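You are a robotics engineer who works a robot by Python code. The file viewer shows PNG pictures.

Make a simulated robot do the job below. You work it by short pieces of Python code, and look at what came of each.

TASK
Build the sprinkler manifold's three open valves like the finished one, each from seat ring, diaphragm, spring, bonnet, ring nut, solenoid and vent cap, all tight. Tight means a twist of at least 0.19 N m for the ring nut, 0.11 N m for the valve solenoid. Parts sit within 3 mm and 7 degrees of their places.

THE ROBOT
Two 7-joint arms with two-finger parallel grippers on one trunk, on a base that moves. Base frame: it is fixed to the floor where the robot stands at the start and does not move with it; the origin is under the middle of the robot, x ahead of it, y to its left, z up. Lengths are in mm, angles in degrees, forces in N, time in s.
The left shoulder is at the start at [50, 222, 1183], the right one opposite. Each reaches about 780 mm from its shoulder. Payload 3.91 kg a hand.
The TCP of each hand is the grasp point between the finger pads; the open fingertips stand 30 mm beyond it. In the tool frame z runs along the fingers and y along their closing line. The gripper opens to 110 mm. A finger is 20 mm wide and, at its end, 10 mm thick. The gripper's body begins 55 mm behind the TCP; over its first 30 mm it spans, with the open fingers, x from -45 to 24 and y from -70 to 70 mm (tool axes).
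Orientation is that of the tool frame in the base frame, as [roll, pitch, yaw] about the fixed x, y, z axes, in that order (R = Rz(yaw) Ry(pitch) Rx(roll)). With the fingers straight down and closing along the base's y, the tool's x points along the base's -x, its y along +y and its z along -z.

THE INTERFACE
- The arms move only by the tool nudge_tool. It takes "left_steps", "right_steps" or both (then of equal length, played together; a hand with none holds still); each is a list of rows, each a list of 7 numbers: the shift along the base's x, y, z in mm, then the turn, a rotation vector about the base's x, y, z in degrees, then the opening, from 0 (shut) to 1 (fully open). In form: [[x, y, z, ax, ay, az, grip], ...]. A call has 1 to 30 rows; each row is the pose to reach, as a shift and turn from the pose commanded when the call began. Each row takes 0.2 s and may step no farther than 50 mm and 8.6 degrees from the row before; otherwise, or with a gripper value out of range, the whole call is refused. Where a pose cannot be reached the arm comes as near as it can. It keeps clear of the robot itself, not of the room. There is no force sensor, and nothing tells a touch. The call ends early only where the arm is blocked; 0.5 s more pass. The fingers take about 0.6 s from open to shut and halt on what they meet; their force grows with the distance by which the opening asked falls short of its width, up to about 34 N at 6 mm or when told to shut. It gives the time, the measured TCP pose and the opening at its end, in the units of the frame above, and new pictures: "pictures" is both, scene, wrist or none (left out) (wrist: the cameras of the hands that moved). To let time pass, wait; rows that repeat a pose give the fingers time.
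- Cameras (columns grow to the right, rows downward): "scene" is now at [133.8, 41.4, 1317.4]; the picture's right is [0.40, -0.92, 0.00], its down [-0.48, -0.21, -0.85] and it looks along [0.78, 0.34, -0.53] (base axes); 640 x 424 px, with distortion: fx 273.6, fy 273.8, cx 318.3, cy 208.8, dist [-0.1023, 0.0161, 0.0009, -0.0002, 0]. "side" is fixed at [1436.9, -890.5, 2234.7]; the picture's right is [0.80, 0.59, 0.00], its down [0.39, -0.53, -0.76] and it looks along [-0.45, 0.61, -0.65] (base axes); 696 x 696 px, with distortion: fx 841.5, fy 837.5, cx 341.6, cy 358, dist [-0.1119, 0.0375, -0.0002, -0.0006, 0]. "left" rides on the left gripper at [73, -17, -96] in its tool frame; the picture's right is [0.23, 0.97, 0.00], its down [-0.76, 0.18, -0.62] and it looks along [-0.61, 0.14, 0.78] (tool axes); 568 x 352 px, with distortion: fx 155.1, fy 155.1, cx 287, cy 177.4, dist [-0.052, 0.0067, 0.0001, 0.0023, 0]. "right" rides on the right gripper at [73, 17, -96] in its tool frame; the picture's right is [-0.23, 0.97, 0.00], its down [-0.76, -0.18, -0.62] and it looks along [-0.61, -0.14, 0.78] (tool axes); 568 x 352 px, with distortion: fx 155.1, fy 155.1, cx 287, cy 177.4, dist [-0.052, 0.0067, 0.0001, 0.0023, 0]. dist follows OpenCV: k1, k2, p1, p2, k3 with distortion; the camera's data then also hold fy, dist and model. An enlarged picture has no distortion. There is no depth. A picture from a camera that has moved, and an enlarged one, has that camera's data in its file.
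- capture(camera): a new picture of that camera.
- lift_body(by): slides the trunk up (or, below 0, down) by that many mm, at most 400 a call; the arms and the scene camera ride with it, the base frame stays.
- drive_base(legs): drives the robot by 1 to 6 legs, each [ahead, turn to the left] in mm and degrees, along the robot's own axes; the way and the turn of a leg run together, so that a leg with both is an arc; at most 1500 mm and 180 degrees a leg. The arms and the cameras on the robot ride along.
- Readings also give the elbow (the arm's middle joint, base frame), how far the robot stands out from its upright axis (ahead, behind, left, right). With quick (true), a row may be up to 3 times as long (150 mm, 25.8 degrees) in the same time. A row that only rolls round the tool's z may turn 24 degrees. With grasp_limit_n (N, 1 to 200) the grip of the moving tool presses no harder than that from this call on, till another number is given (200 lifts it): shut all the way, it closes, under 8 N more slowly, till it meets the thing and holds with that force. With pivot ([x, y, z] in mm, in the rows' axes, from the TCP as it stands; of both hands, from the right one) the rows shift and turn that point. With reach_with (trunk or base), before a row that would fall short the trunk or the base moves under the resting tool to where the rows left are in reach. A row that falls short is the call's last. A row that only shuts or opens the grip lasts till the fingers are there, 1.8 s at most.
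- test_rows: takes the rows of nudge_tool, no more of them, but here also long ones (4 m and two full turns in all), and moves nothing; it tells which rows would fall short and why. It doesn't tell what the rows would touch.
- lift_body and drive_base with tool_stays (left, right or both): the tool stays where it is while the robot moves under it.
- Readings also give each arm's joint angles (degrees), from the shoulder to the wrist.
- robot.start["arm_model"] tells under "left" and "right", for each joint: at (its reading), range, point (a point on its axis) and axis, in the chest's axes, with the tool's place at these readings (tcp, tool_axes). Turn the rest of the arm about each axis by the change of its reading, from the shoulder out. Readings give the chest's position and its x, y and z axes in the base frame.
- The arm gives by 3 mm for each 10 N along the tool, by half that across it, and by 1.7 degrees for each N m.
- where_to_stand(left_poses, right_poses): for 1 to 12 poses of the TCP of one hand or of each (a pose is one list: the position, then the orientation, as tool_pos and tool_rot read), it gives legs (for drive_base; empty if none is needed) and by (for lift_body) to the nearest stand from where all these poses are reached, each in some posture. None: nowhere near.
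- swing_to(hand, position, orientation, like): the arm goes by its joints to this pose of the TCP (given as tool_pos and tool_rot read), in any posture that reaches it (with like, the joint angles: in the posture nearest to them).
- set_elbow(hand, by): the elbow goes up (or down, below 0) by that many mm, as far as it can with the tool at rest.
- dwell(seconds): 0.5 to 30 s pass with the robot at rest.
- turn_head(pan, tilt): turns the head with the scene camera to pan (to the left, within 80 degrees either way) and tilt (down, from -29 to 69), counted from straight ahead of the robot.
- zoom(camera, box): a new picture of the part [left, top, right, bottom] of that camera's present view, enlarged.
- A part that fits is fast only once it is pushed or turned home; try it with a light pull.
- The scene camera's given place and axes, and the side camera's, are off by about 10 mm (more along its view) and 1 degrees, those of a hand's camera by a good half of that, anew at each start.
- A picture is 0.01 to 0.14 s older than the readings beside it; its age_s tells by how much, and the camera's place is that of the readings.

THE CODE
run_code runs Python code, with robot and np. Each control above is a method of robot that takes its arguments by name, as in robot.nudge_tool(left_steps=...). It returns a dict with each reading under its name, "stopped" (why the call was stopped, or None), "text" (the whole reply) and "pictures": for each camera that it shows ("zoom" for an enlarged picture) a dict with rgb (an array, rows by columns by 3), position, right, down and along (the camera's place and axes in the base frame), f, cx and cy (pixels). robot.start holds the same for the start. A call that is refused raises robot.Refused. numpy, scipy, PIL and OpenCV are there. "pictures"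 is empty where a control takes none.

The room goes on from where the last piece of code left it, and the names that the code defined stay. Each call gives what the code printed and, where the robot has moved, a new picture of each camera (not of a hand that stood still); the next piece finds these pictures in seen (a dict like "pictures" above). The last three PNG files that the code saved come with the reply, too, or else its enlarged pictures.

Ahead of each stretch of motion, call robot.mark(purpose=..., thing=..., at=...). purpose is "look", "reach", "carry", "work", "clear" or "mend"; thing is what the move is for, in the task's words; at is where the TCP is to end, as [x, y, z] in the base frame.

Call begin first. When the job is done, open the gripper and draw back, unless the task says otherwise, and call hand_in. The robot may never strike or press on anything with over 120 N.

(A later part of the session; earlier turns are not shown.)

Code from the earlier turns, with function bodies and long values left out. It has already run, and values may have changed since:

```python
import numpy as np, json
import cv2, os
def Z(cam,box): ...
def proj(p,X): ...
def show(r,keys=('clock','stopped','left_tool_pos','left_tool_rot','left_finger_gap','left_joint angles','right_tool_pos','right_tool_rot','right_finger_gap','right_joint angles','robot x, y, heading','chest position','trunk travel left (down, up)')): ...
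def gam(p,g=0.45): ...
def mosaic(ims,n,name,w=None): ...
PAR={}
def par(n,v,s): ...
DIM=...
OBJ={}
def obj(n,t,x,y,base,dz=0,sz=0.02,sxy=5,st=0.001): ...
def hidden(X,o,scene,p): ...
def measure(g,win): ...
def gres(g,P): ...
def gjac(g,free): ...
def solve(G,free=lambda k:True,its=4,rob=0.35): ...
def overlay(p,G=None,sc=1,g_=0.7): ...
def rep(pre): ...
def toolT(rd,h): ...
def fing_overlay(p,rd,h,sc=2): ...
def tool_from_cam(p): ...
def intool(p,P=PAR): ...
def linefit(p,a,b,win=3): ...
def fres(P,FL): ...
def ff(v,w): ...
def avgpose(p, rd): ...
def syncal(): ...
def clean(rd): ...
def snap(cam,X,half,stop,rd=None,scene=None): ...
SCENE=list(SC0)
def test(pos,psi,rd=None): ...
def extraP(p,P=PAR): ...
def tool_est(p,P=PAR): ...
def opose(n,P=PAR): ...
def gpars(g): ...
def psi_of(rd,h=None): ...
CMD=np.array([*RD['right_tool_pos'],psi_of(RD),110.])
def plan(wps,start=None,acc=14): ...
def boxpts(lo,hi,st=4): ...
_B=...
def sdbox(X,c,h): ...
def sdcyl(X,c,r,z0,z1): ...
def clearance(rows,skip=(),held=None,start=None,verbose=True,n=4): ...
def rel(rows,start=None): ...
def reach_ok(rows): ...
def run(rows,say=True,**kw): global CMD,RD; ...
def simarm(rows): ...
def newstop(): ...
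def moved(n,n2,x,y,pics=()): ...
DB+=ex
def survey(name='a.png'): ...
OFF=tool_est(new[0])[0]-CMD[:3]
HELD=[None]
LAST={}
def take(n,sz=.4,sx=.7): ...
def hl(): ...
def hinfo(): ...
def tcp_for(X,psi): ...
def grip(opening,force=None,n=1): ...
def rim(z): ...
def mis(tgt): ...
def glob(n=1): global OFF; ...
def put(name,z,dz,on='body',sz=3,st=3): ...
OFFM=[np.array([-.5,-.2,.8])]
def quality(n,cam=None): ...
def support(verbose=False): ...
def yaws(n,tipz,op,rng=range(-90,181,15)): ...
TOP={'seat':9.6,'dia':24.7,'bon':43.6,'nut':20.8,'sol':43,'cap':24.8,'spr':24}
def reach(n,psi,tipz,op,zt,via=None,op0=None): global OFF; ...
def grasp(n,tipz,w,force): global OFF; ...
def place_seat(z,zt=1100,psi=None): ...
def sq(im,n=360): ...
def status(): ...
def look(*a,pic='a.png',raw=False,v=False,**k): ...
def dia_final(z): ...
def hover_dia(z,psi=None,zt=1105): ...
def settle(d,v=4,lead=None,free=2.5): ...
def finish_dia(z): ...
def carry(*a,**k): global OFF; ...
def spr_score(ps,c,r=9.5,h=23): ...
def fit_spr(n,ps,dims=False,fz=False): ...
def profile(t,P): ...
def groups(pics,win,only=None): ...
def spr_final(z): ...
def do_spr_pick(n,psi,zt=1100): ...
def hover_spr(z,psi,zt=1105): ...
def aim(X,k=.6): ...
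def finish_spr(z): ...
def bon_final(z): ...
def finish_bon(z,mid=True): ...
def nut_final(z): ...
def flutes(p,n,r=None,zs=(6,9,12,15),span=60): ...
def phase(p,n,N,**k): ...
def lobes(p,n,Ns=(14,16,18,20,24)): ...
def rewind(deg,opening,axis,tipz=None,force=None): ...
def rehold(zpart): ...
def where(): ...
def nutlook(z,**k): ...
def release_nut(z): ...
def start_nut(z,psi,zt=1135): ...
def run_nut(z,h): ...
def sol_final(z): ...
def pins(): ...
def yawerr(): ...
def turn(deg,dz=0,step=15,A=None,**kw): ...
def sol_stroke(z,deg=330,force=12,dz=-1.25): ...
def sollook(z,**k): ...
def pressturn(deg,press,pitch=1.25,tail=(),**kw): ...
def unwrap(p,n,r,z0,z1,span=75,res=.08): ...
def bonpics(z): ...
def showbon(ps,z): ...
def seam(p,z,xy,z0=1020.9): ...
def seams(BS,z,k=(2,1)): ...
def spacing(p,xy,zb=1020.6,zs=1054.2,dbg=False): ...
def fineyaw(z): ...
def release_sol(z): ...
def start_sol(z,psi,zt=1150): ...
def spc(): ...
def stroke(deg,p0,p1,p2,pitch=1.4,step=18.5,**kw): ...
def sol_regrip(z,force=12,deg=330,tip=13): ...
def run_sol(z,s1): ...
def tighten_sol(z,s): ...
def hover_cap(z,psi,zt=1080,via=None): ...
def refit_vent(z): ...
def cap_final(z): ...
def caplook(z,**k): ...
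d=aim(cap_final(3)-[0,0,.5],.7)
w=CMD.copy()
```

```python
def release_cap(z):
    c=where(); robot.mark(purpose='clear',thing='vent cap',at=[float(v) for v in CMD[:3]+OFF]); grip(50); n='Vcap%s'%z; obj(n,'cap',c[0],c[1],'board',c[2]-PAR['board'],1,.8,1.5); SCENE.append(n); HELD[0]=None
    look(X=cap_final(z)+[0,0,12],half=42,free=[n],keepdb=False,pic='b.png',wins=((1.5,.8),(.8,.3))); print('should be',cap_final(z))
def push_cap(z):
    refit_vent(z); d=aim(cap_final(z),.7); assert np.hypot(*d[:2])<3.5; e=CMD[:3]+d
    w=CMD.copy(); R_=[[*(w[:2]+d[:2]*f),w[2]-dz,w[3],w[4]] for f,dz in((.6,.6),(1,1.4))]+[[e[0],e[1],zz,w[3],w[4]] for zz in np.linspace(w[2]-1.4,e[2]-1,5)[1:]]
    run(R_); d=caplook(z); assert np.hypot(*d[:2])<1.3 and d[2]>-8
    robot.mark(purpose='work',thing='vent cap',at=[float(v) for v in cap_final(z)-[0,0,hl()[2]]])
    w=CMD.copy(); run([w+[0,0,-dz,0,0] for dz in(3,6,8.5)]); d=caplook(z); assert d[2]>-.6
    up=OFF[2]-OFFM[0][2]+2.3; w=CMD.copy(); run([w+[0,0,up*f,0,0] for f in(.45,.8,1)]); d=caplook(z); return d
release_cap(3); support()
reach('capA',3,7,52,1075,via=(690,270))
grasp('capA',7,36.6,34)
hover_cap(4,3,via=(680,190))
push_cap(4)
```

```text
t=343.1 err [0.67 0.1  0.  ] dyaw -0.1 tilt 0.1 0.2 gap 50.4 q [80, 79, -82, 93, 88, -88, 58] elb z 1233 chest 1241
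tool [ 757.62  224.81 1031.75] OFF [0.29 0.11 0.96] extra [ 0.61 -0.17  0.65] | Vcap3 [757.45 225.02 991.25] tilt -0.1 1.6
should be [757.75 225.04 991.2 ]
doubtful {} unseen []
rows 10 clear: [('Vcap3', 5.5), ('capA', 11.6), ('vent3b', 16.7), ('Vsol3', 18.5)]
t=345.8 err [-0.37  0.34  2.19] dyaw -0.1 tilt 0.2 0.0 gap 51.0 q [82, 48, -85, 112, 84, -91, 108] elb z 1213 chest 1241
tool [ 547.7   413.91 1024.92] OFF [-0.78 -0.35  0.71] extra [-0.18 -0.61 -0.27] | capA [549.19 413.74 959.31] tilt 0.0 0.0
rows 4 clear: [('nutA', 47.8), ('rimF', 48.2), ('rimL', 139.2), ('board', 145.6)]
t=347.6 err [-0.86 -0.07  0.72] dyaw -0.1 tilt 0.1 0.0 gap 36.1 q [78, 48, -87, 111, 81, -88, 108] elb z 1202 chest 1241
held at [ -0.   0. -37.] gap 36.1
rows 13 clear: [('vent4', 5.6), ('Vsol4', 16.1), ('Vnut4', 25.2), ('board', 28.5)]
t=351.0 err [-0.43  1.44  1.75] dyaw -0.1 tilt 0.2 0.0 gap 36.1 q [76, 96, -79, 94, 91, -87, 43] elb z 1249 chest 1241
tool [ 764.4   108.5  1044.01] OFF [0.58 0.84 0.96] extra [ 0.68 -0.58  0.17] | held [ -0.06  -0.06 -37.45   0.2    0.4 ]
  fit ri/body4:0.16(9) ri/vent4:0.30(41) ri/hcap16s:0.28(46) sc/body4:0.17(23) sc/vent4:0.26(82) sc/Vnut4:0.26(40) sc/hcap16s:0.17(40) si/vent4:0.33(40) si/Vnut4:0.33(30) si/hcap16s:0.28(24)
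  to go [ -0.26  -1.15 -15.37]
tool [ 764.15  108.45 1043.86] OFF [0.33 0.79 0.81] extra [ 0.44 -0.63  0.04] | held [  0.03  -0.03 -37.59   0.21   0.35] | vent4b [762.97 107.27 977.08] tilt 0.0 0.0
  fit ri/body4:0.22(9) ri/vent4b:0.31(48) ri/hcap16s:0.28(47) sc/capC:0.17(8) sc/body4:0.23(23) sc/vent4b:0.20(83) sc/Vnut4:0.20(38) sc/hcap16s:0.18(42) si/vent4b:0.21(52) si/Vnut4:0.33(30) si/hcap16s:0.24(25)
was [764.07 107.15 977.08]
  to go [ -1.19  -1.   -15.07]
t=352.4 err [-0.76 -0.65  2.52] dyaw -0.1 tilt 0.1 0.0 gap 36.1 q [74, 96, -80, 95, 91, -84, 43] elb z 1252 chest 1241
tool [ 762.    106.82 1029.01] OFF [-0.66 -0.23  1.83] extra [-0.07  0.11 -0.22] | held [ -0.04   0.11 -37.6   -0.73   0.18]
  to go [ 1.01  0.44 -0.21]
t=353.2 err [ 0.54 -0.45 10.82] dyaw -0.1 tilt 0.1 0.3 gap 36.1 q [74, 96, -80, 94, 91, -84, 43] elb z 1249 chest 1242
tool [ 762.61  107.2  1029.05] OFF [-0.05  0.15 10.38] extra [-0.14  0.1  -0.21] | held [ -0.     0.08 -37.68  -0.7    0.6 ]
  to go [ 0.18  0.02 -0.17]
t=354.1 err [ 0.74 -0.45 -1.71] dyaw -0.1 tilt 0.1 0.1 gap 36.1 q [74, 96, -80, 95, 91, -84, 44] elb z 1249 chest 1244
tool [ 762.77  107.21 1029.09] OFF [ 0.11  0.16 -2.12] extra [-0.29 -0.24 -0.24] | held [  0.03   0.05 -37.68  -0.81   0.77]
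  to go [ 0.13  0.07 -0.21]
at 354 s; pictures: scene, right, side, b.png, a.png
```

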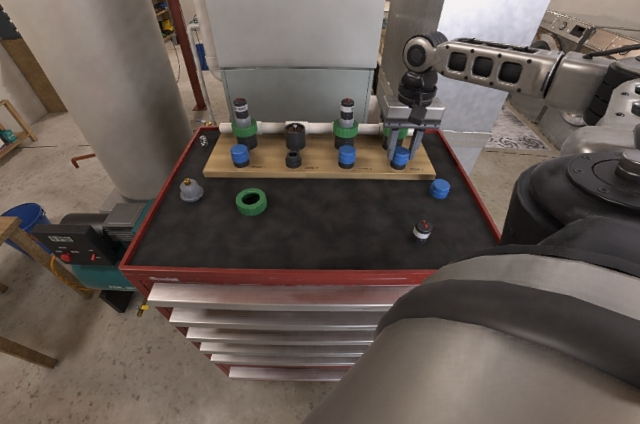

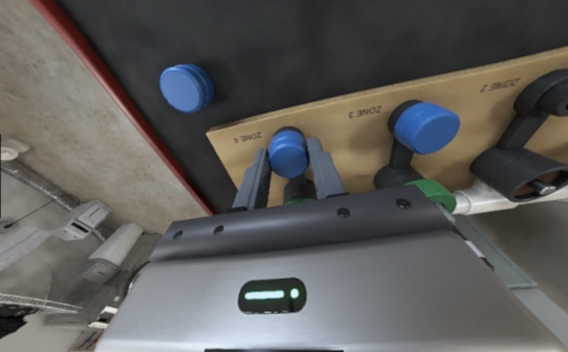

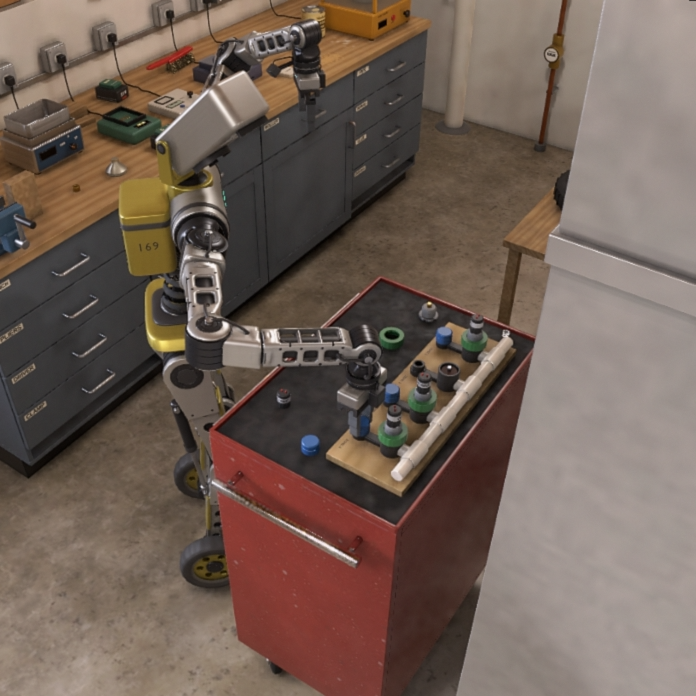

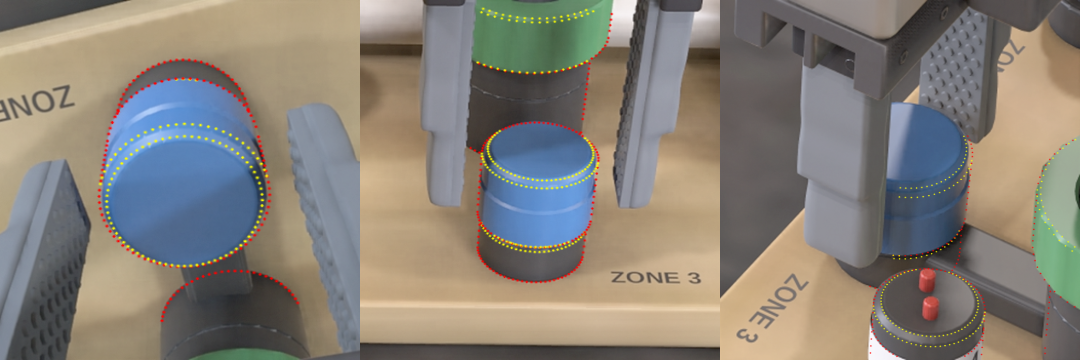

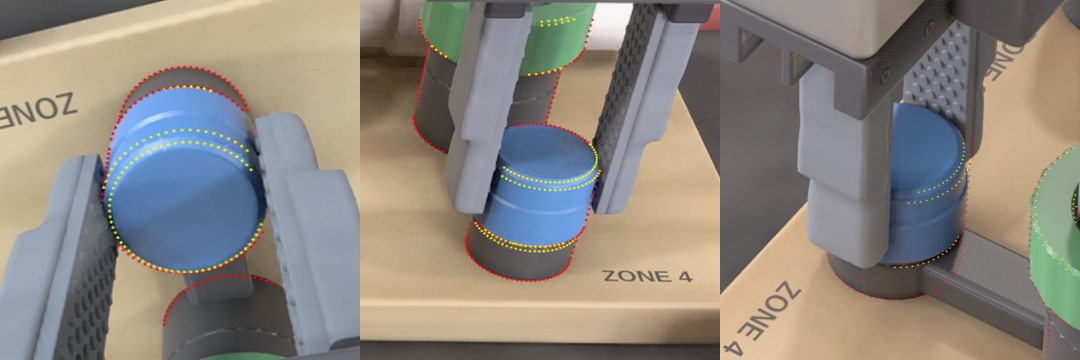

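```python
release_cap(4)
w=CMD.copy(); rows=plan([(w[0],w[1],1075,w[3],50,30,20),(700,115,1160,20,60,44,50),(630,130,1210,35,70,40)]); k=int(np.argmax(rows[:,2]>w[2]+6)); assert clearance(rows[k+1:],start=rows[k])>2 and reach_ok(rows)
robot.mark(purpose='clear',thing='vent cap',at=[630,130,1210]); run(rows)
robot.mark(purpose='reach',thing='spring',at=[528,133,1360])
r=robot.drive_base(legs=[[0,-94]]); show(r,('stopped','robot x, y, heading'))
r=robot.turn_head(pan=46,tilt=47); show(r); RD=r
```

```text
t=354.8 err [0.84 0.55 1.69] dyaw -0.1 tilt 0.1 0.2 gap 49.7 q [74, 96, -80, 95, 91, -84, 43] elb z 1252 chest 1244
tool [ 762.97  107.33 1032.91] OFF [0.31 0.28 1.7 ] extra [-0.27 -0.44  0.53] | Vcap4 [762.86 107.38 991.36] tilt 1.3 -0.0
should be [762.97 107.27 991.2 ]
rows 8 clear: [('Vcap4', 5.4), ('vent4b', 15.9), ('Vsol4', 18.0), ('board', 37.3)]
t=357.0 err [ 1.6 -0.1  0. ] dyaw 0.2 tilt 0.2 0.1 gap 69.7 q [73, 102, -42, 119, 109, -115, 35] elb z 1272 chest 1244
stopped None
robot x, y, heading [139.8, 238.1, -46.4]
clock 363.4
stopped None
left_tool_pos [531.5, 137.7, 1351.9]
left_tool_rot [-180.0, 0.1, 133.8]
left_finger_gap 109.8
left_joint angles [141.6, 46.2, -98.1, 97.1, -49.3, 113.6, -122.9]
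right_tool_pos [1.7, -247.2, 1210.4]
right_tool_rot [-180.0, 0.0, 121.4]
right_finger_gap 69.7
right_joint angles [72.6, 101.9, -41.7, 118.7, 109.4, -115.2, 35.1]
robot x, y, heading [139.8, 238.1, -46.4]
chest position [138.8, 236.4, 1243.6]
trunk travel left (down, up) [-485.0, -3.0]
at 363 s; pictures: scene, right, left, side, b.png
```

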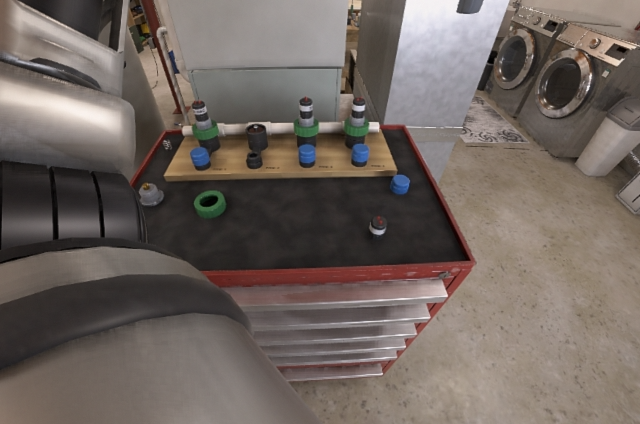

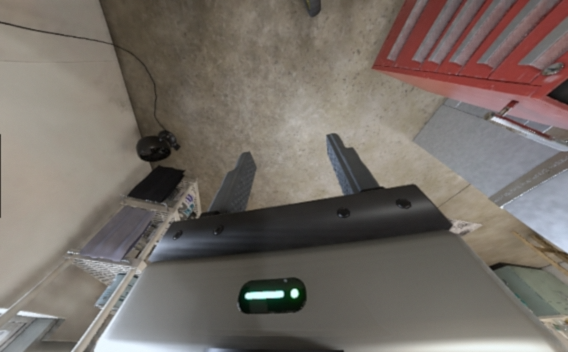

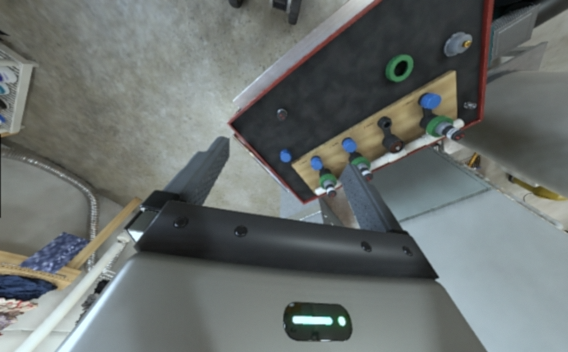

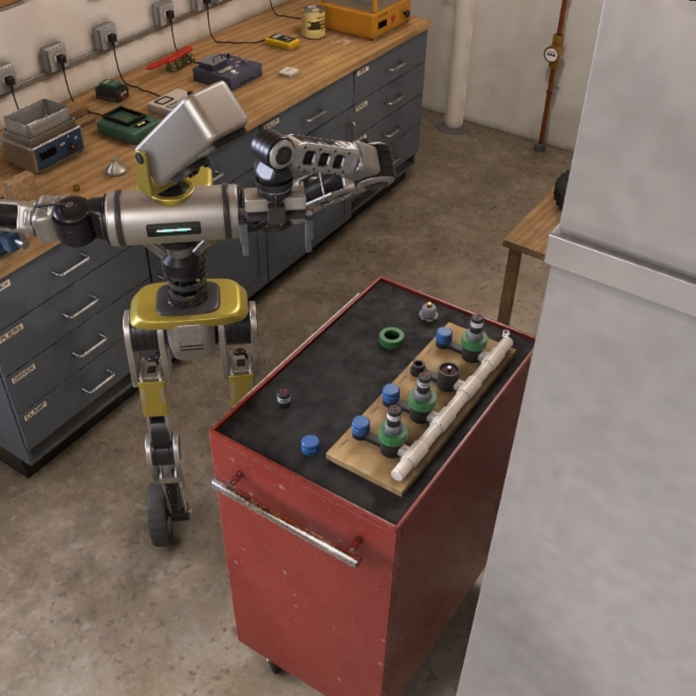

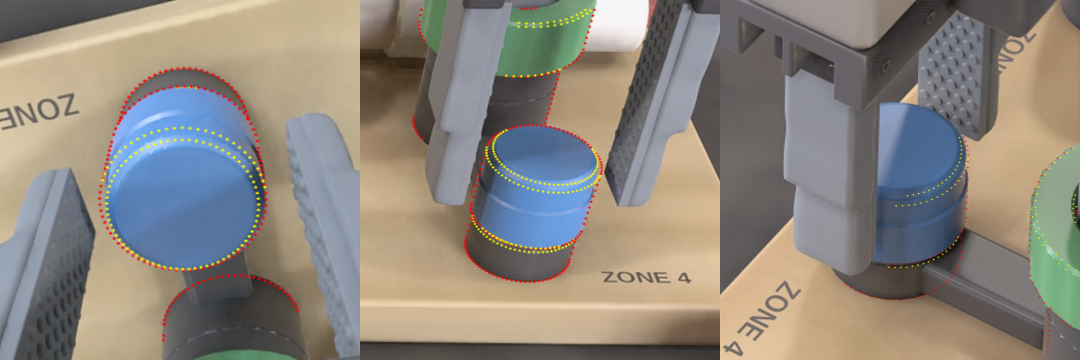

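```python
HAND='left'; CMD=np.array([*RD['left_tool_pos'],psi_of(RD),110.]); print(CMD)
for k in list(PAR):
    a=k.split('.')[0]
    if a in DIM or a in('table','board','side','right'): par(k,PAR[k],.005)
    elif a=='scene': par(k,PAR[k],.3 if int(k[-1])<3 else .03)
    elif a=='left': par(k,PAR[k],1 if int(k[-1])<3 else .12)
for z in'34':
    for k in'xy': PAR['vent%s.%s'%(z,k)]=PAR['vent%sb.%s'%(z,k)]
    SCENE[SCENE.index('vent%sb'%z)]='vent'+z; del OBJ['vent%sb'%z]
for n in SCENE:
    for k in'xy': par(n+'.'+k,PAR[n+'.'+k],.8 if OBJ[n]['base']=='board' else .2)
    par(n+'.z',PAR[n+'.z'],.005)
    for k in'ab': par(n+'.'+k,0,.005)
OLD=DB; DB=[]
_B=np.vstack([_B,_B*[1,-1,1]])
g1=dict(Z('left',[150,125,250,210]),cam='left');g2=dict(Z('left',[320,150,420,235]),cam='left')
def fover(p,sc=1.2):
    q=intool(p); g=RD['left_finger_gap']/2; im=cv2.resize(gam(p,.5),None,fx=sc,fy=sc,interpolation=cv2.INTER_CUBIC)
    for s in(-1,1):
        uv=proj(q,np.array([(-10,s*g,-55),(-10,s*g,30),(10,s*g,30),(10,s*g,-55)],float)); cv2.polylines(im,[np.round(((uv+.5)*sc-.5)*16).astype(np.int32)],False,(255,0,0),1,cv2.LINE_AA,4)
    return im
mosaic([fover(g1),fover(g2)],2,'a.png')
```

```text
[ 531.5  137.7 1351.9  -46.2  110. ]
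at 363 s; pictures: a.png
```

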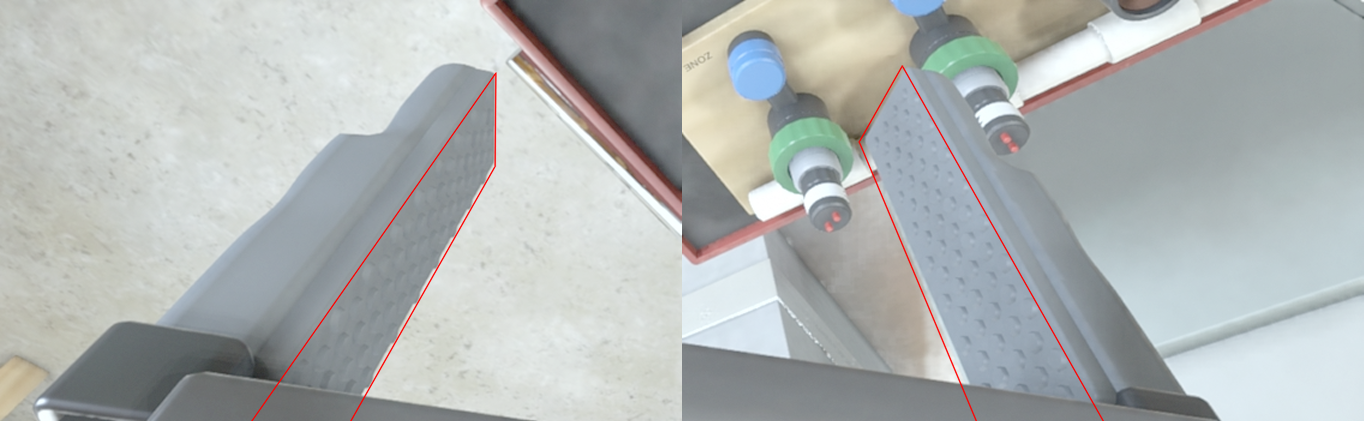

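```python
for i in range(3): par('left.%d'%i,PAR['left.%d'%i],.5)
sp=newstop(); before={n:opose(n)[0] for n in SCENE}
new=[snap('left',X,90,sp) for X in([790,400,1010],[620,480,975],[630,70,975])]+[snap('scene',X,85,sp) for X in([790,410,1020],[790,170,1020],[630,70,975],[640,470,975])]+[snap('side',X,90,sp) for X in([790,410,1020],[790,170,1020],[630,70,975],[640,480,975])]+[snap('side',[826,346,1010],40,sp),snap('side',[753,343,995],35,sp),snap('scene',[800,346,1010],45,sp)]
DB+=new
for win,rob in((2,.8),(1,.35),(.8,.3)): solve(groups(DB,win),rob=rob)
syncal(); rep('left.'); rep('left@'+sp); print({n:np.round(opose(n)[0]-before[n],1).tolist()[:2] for n in SCENE})
OFF=tool_est(new[0])[0]-CMD[:3]; print(OFF); OFFM[0]=np.array([0,0,.3]); support()
yaws('spr1',10,30,range(15,301,15)); yaws('bonB',15,48,range(60,241,30)); yaws('nutA',5.5,72,range(150,301,30))
mosaic([sq(overlay(p),420) for p in (new[0],new[3],new[-3])],3,'a.png')
```

```text
left. {'0': -2.37, '1': -2.81, '2': -1.2, '3': 0.43, '4': 0.26, '5': -0.17}
left@s155 {'.0': -0.09, '.1': -0.06, '.2': 0.06, '.3': -0.01, '.4': 0.02, '.5': 0.02}
{'bonB': [0.1, -0.0], 'capC': [-0.0, -0.0], 'nutA': [0.0, 0.0], 'solC': [0.0, -0.1], 'spr1': [0.0, 0.0], 'body2': [-0.5, -0.1], 'vent2': [-0.4, 0.1], 'body3': [-1.0, -0.1], 'vent3': [-0.3, 0.1], 'body4': [-0.9, -0.0], 'vent4': [-0.3, 0.0], 'body1': [-0.0, -0.1], 'vent1': [-0.1, 0.2], 'cap0': [-0.1, 0.2], 'sol0': [0.1, -0.0], 'nut0': [-0.0, -0.0], 'bon0': [0.1, -0.0], 'Vseat2': [0.0, 0.0], 'Vdia2': [-0.2, -0.3], 'Vbon4': [-0.4, 0.5], 'Vbon3': [-0.3, -0.1], 'Vnut3': [-0.3, -0.1], 'Vnut4': [-0.5, 0.2], 'Vsol4': [-0.7, 0.4], 'Vsol3': [-0.2, -0.1], 'Vcap3': [0.1, -0.1], 'Vcap4': [-0.2, -0.1]}
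[-0.21  0.05  0.  ]
doubtful {} unseen []
spr1 {15: -1, 30: -1, 45: 1, 60: 4, 75: 9, 90: 14, 105: 9, 120: 6, 135: 2, 150: 0, 165: -1, 180: 1, 195: -1, 210: -1, 225: 1, 240: 4, 255: 9, 270: 15, 285: 11, 300: 6}
bonB {60: 26, 90: 26, 120: 30, 150: 24, 180: 24, 210: 23, 240: 26}
nutA {150: 51, 180: 59, 210: 56, 240: 40, 270: 37, 300: 39}
at 363 s; pictures: a.png
```

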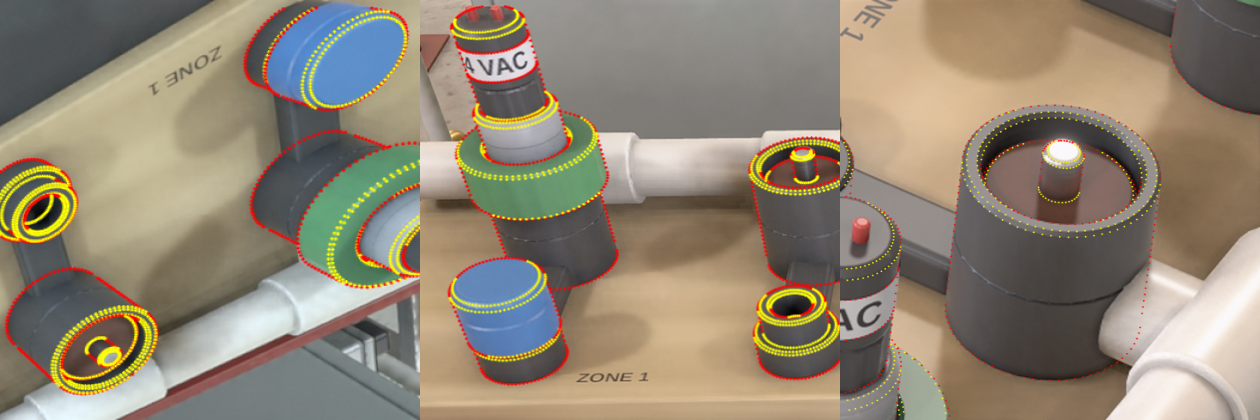

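```python
c=opose('spr1')[0]; h=c+[0,0,TOP['spr']+40]-OFFM[0]
rows=plan([(690,350,1230,20,60,44,150),(h[0],h[1],1130,90,30,44,50),(*h,90,30,25)]); assert clearance(rows)>3 and reach_ok(rows); print(simarm(rows)[-1])
robot.mark(purpose='reach',thing='spring',at=[float(v) for v in c+[0,0,40]]); run(rows)
look(X=c+[0,0,12],free=['spr1'],wins=((2,1),(1.2,.5),(.8,.3)),v=True,extra=[('left',[800,470,1020],70)])
```

```text
rows 24 clear: [('spr1', 11.6), ('sol0', 17.2), ('rimL', 24.4), ('table', 32.0)]
left hand would fall short: row 8, 9, 10, 11, 12, 13, 14, 15, 16, 17, 18, 19, 20, 21, 22, 23, 24, 25 (row 8: joint 1, 6 at its end (1 is at the shoulder); short by 20.0 mm and 4.0 degrees; another posture of the arm reaches the last pose; with reach_with the robot looks for a place from which the rows are in reach)
Traceback (most recent call last):
  File "code88", line 3, in <module>
    rows=plan([(690,350,1230,20,60,44,150),(h[0],h[1],1130,90,30,44,50),(*h,90,30,25)]); assert clearance(rows)>3 and reach_ok(rows); print(simarm(rows)[-1])
                                                                                                ^^^^^^^^^^^^^^^^^^^^^^^^^^^^^^^^^^^^
AssertionError
at 363 s; pictures: scene, side
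```

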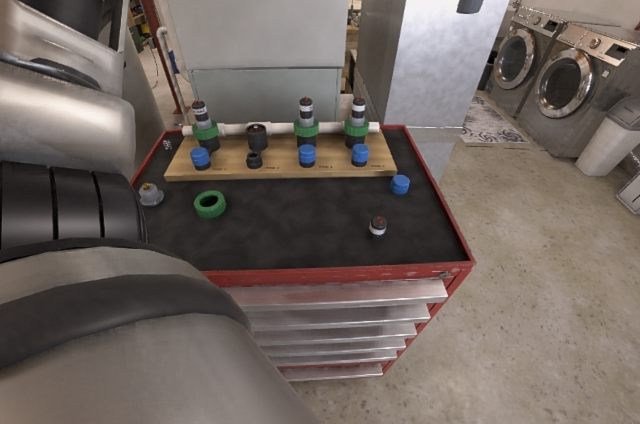

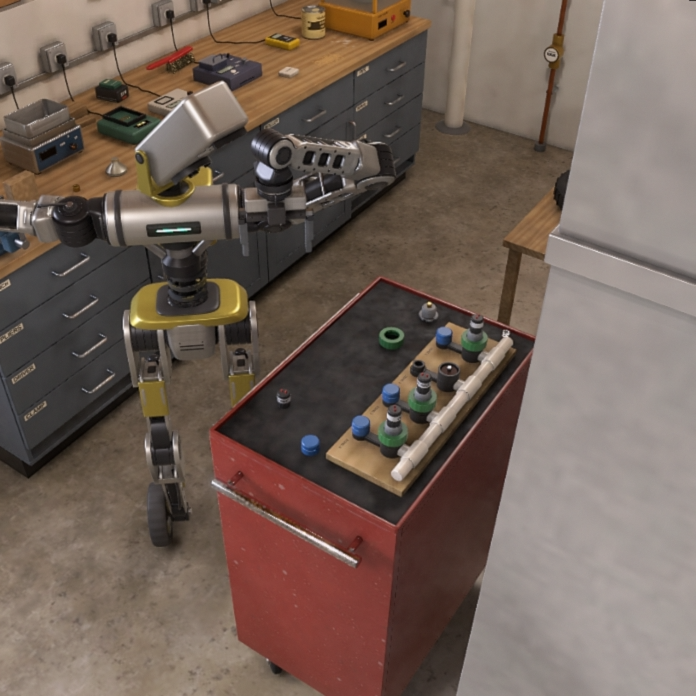

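```python
for v1,v2 in(((640,190,1170,-10,80),(720,470,1130,60,45)),((600,150,1150,-15,80),(720,470,1120,60,45)),((690,220,1190,-5,80),(735,470,1140,60,45))):
    rows=plan([(*v1,46,120),(*v2,46,80),(h[0],h[1],1115,90,30,40,45),(*h,90,30,25)]); cl=clearance(rows); ok=reach_ok(rows); S_=simarm(rows); print(v1,ok,'j1 max',max(s[0][0] for s in S_),S_[-1][0],min(s[1][2] for s in S_))
    if ok and cl>5: break
```

```text
rows 23 clear: [('spr1', 11.6), ('sol0', 17.2), ('rimL', 24.4), ('table', 32.0)]
(640, 190, 1170, -10, 80) True j1 max 141.15138709615374 [ 106.62   90.6  -115.71   40.92  -83.21   83.91  -93.82] 1203.1018044290709
at 363 s; pictures: scene, side
```

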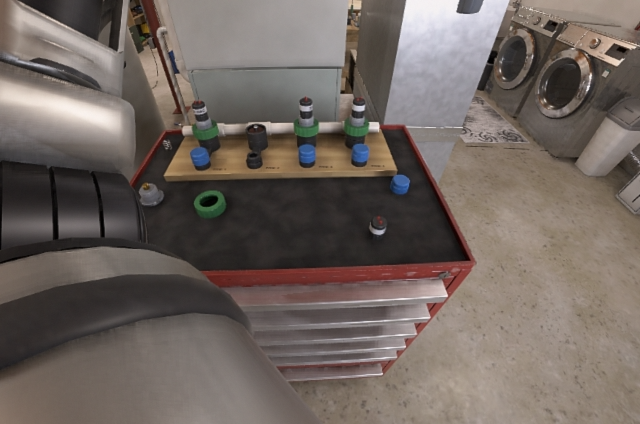

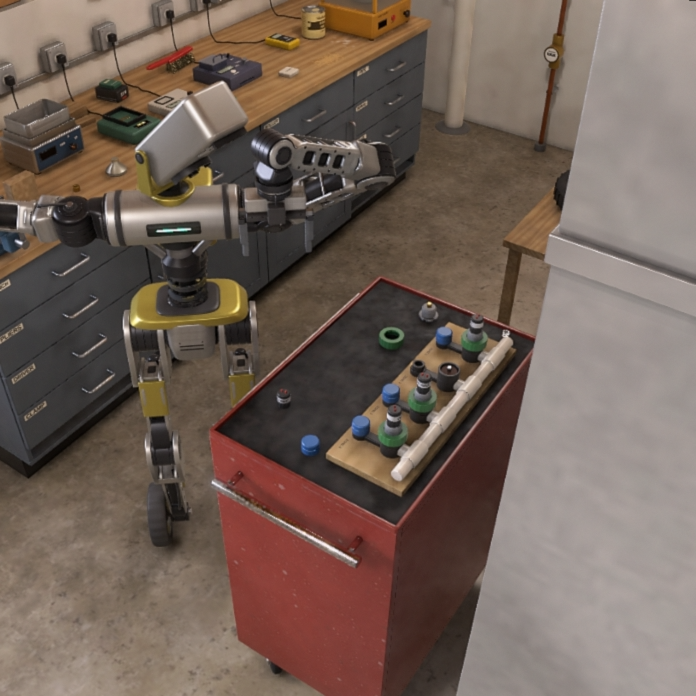

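```python
robot.mark(purpose='reach',thing='spring',at=[float(v) for v in c+[0,0,40]]); run(rows)
look(X=c+[0,0,12],free=['spr1'],wins=((2,1),(1.2,.5),(.8,.3)),v=True,extra=[('left',[800,470,1020],70)])
```

```text
t=369.1 err [-0.34  0.13 -0.71] dyaw 0.1 tilt 0.0 0.1 gap 30.4 q [84, 91, -93, 42, -83, 84, -93] elb z 1238 chest 1241
tool [ 844.27  586.84 1021.57] OFF [-0.67 -0.53  0.26] extra [-0.29 -0.29  0.6 ] | spr1 [845.02 587.47 959.31] tilt 0.0 0.0
  fit le/spr1:0.28(60) sc/spr1:0.36(38) sc/body1:0.37(10) sc/vent1:0.17(22) sc/cap0:0.27(55) sc/sol0:0.25(26) sc/nut0:0.25(52) sc/bon0:0.32(18) si/spr1:0.28(41) si/sol0:0.24(28) si/nut0:0.27(30) si/bon0:0.35(12) le/bonB:0.49(166) le/body1:0.16(12) le/vent1:0.24(17) le/cap0:0.35(29) le/nut0:0.32(27)
at 369 s; pictures: scene, left, side, a.png
```

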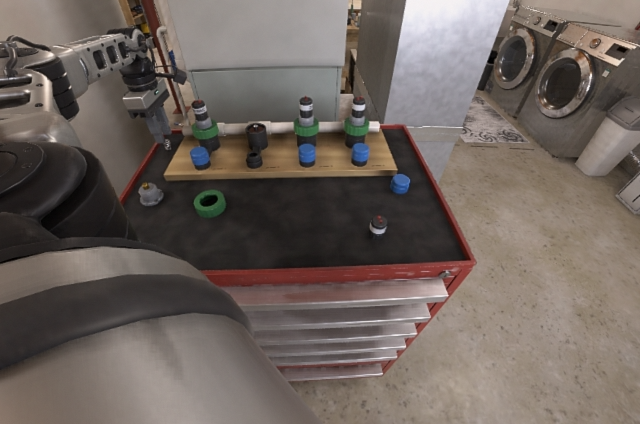

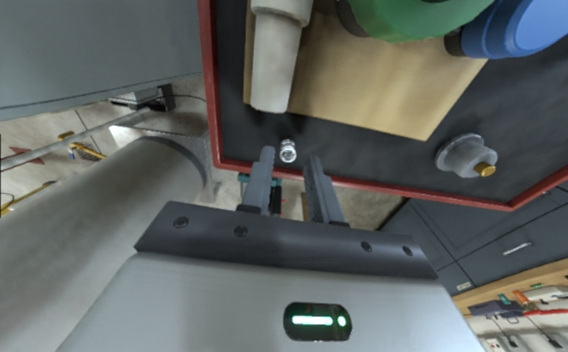

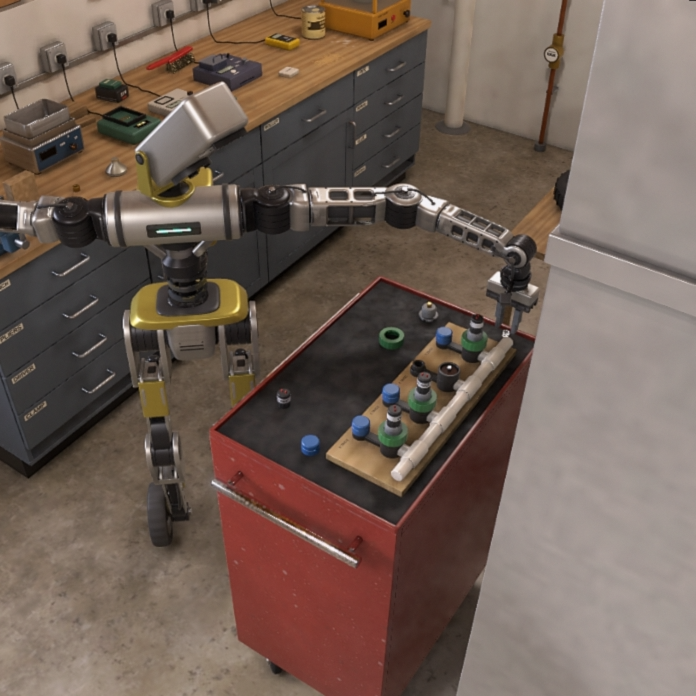

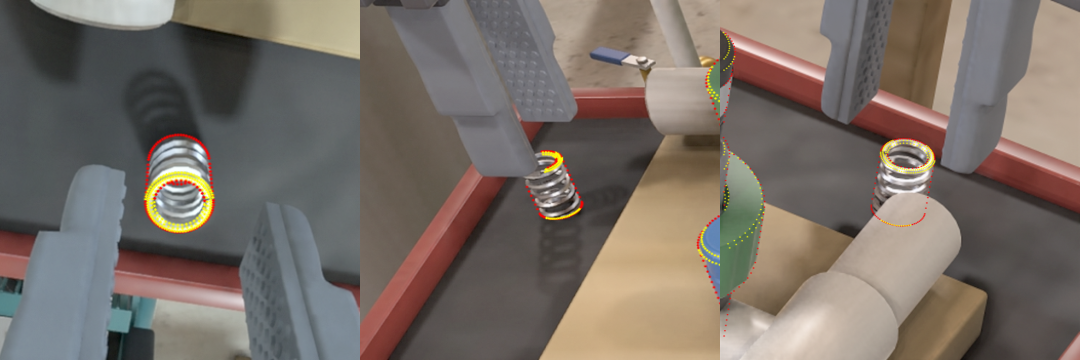

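```python
glob(2)
grasp('spr1',10,16.3,10); look(X=c+[0,0,12],half=40,wins=((1.5,.8),(.8,.3)),pic='b.png')
hover_spr(2,135,1158); glob(1); print(quality(LAST['inst']),hl()); mis(spr_final(2))
```

```text
left. {'0': -2.27, '1': -2.76, '2': -1.39, '3': 0.43, '4': 0.27, '5': -0.16}
rows 3 clear: [('rimL', 14.6), ('sol0', 14.6), ('bon0', 27.2), ('board', 29.7)]
t=371.4 err [ 0.61 -0.47 -0.03] dyaw 0.1 tilt 0.0 0.1 gap 15.8 q [80, 90, -96, 40, -78, 80, -95] elb z 1237 chest 1241
held at [ -0.  -0. -40.] gap 15.8
tool [845.37 587.04 999.8 ] OFF [ 0.08 -0.62  0.68] extra [-0.22  0.03  0.2 ] | held [ -0.25   0.24 -39.95  -0.03  -0.07]
rows 13 clear: [('body2', 9.7), ('sol0', 21.0), ('pipe', 29.0), ('rimL', 33.9)]
t=374.8 err [-1.93 -1.18 -2.27] dyaw 0.0 tilt -0.1 0.0 gap 15.8 q [89, 82, -85, 74, -91, 94, -6] elb z 1246 chest 1243
tool [ 824.95  345.84 1072.73] OFF [-2.48 -0.44 -1.84] extra [-0.89  0.6   0.11] | held [ -0.15   0.2  -40.28  -0.41  -0.56]
  to go [  2.57   0.34 -14.24]
left. {'0': -2.37, '1': -2.52, '2': -1.3, '3': 0.42, '4': 0.27, '5': -0.17}
(np.float64(0.2943993519083182), np.float64(31.843001631660496), np.float64(33.0)) [  0.12   0.28 -40.13]
  to go [  2.65   0.38 -14.28]
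at 375 s; pictures: scene, left, side, b.png, a.png
```

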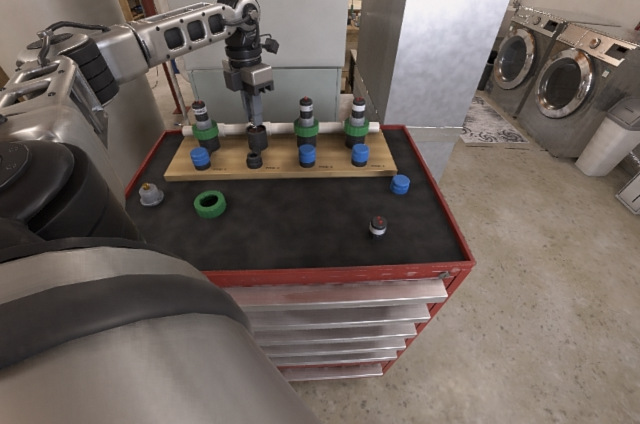

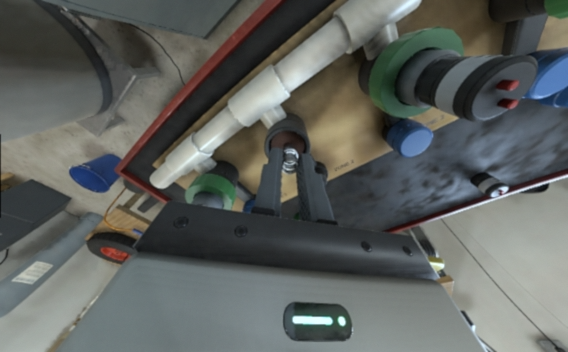

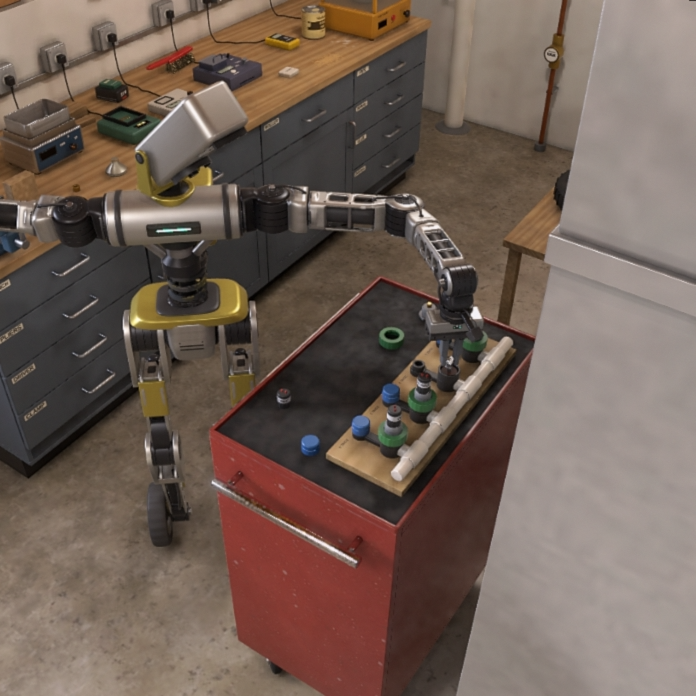

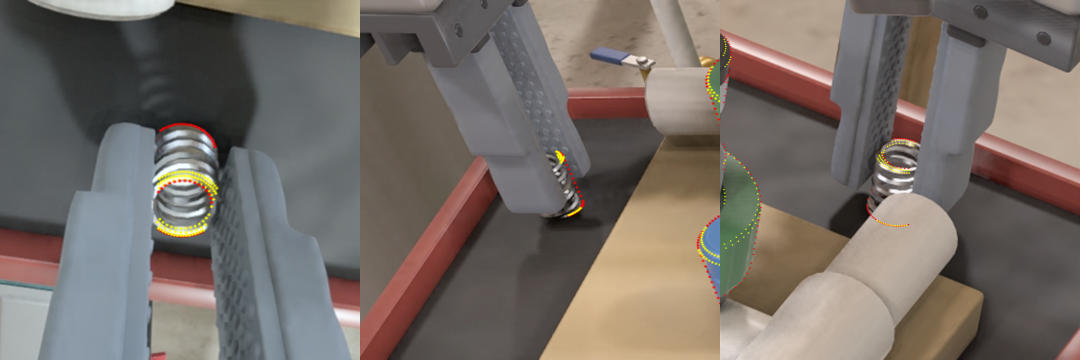

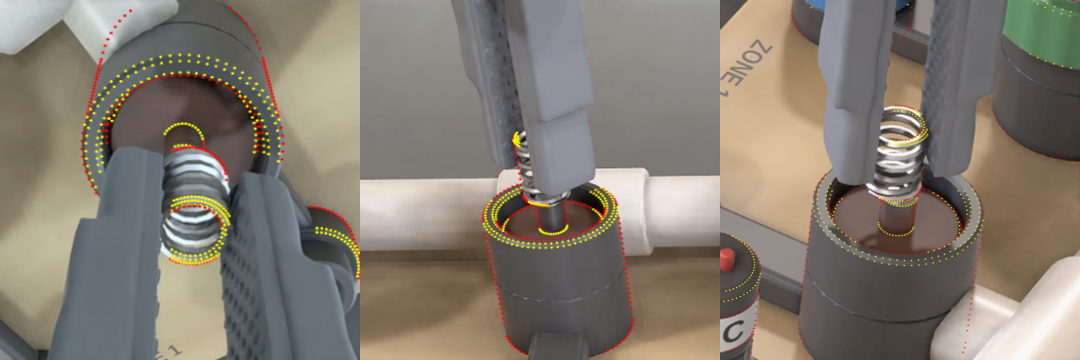

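```python
look(keepdb=False,half=40,pic=None); d=aim(spr_final(2)+[0,0,1.0]); print(d)
run([[*(CMD[:2]+d[:2]),CMD[2]-0.3,CMD[3],CMD[4]]])
look(keepdb=False,half=40,wins=((1.5,.8),(1,.4),(.7,.3))); d=mis(spr_final(2)); print(OFF,OFFM)
```

```text
tool [ 825.13  345.66 1072.63] OFF [-2.3  -0.62 -1.94] extra [-0.73  0.41  0.02] | held [  0.06   0.21 -40.15  -0.41  -0.56]
  to go [  2.56   0.37 -13.26]
[  1.64   0.12 -14.15]
t=375.4 err [-2.17 -0.8  -0.37] dyaw 0.0 tilt -0.1 0.0 gap 15.8 q [89, 81, -85, 74, -91, 94, -6] elb z 1241 chest 1243
tool [ 826.71  346.04 1073.62] OFF [-2.36 -0.36 -0.65] extra [-0.43  0.64 -0.4 ] | held [ -0.05   0.43 -40.    -0.48  -0.54]
  to go [  1.06   0.23 -15.4 ]
[-2.36 -0.36 -0.65] [array([0. , 0. , 0.3])]
at 375 s; pictures: scene, side, a.png
```

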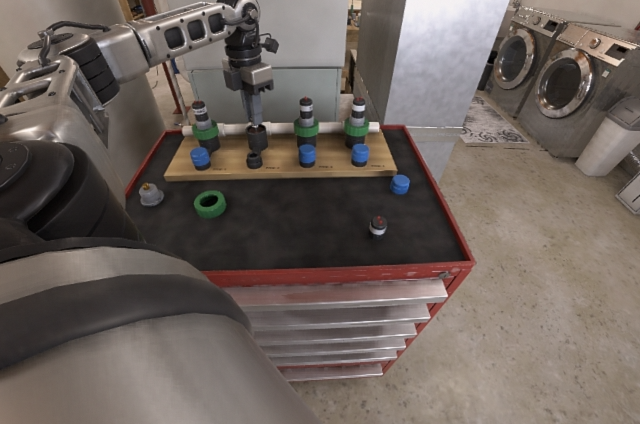

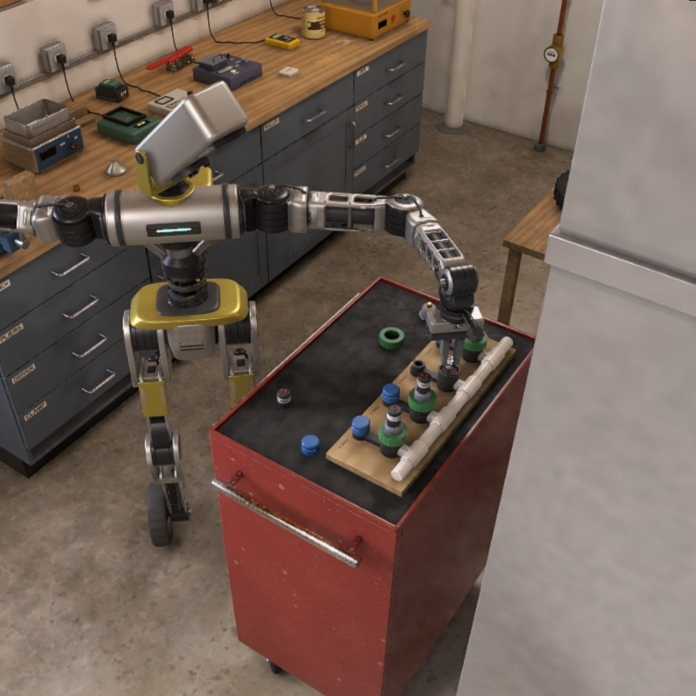

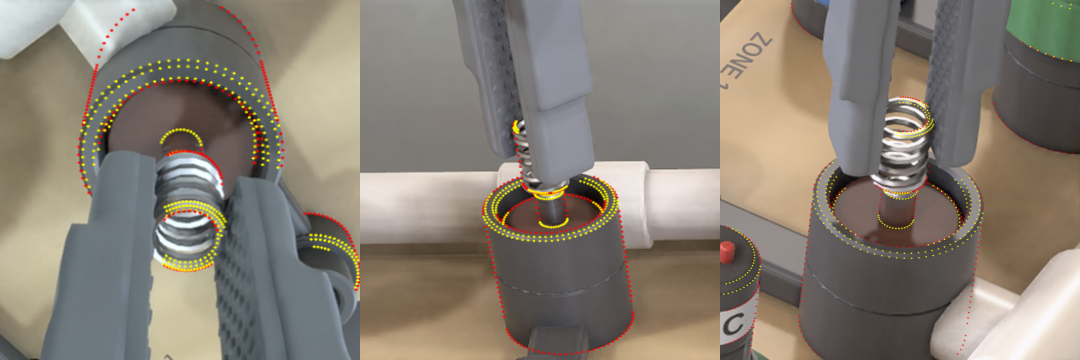

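```python
finish_spr(2)
```

```text
to go [  1.06   0.23 -14.4 ]
t=376.7 err [-1.78  0.82 -0.49] dyaw 0.0 tilt -0.1 0.0 gap 15.8 q [88, 81, -86, 73, -91, 92, -7] elb z 1241 chest 1243
tool [ 828.05  346.6  1059.28] OFF [-1.13  0.12 -0.21] extra [-0.09 -0.18 -0.18] | held [  0.08   0.29 -40.02  -0.34  -0.72]
  to go [-0.33 -0.52 -1.04]
t=377.3 err [-0.38  0.12 -1.59] dyaw 0.0 tilt -0.1 0.0 gap 25.9 q [88, 81, -86, 73, -91, 91, -7] elb z 1241 chest 1243
tool [ 828.17  346.38 1058.37] OFF [-1.01 -0.1  -1.12] extra [-0.66  0.48 -0.15] | Vspr2 [ 827.53  346.37 1019.2 ] tilt 1.2 0.5
should be [ 827.44  345.91 1018.22]
at 377 s; pictures: scene, left, side, a.png
```

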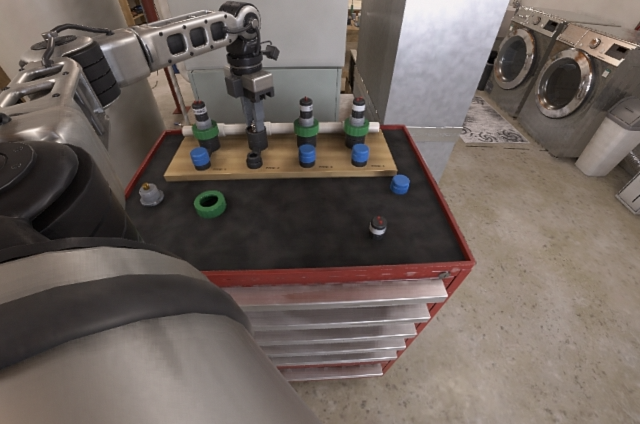

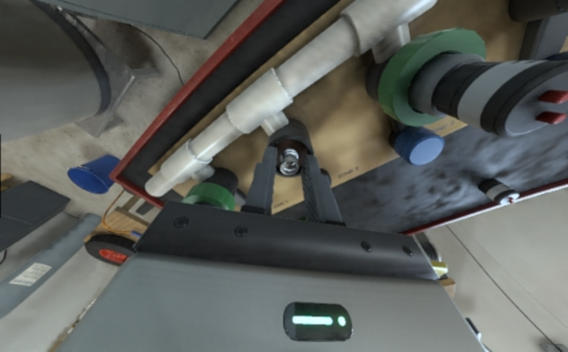

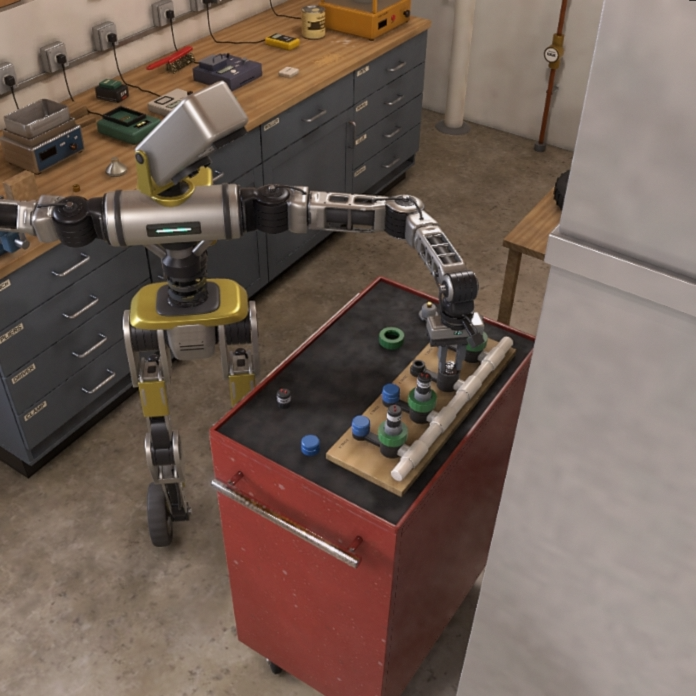

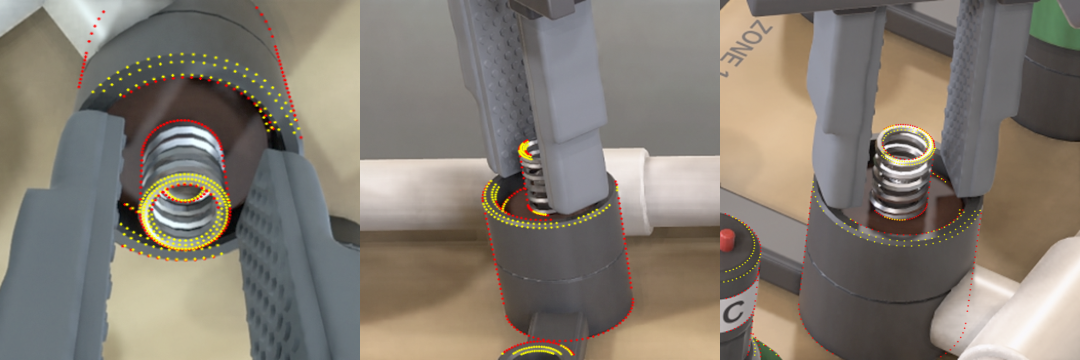

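```python
for n in ['bonB','nutA','solC','capC']: print(n,opose(n)[0])
```

```text
bonB [654.3  546.31 959.31]
nutA [634.   414.44 959.32]
solC [568.68  94.62 959.31]
capC [695.31  25.5  959.31]
at 377 s; pictures: none, as the robot has not moved
```

```python
reach('bonB',140,15,48,1140)
print(opose('bonB')[0])
st=newstop(); ps=[snap(c,rim(2)+[0,0,3],35,st) for c in('scene','side')]
mosaic([sq(overlay(p)) for p in ps],2,'b.png')
```

```text
rows 12 clear: [('Vspr2', 4.7), ('Vdia2', 16.0), ('body2', 20.0), ('bonB', 20.4)]
t=380.5 err [-0.4   0.09 -0.71] dyaw -0.2 tilt -0.2 -0.3 gap 47.3 q [83, 130, -90, 109, -87, 84, -16] elb z 1262 chest 1241
tool [ 654.51  546.44 1041.62] OFF [ 0.21  0.12 -0.99] extra [-0.03  0.19 -0.1 ] | bonB [654.34 546.33 959.31] tilt 0.0 0.0
[654.34 546.33 959.31]
at 381 s; pictures: scene, left, side, a.png, b.png
```

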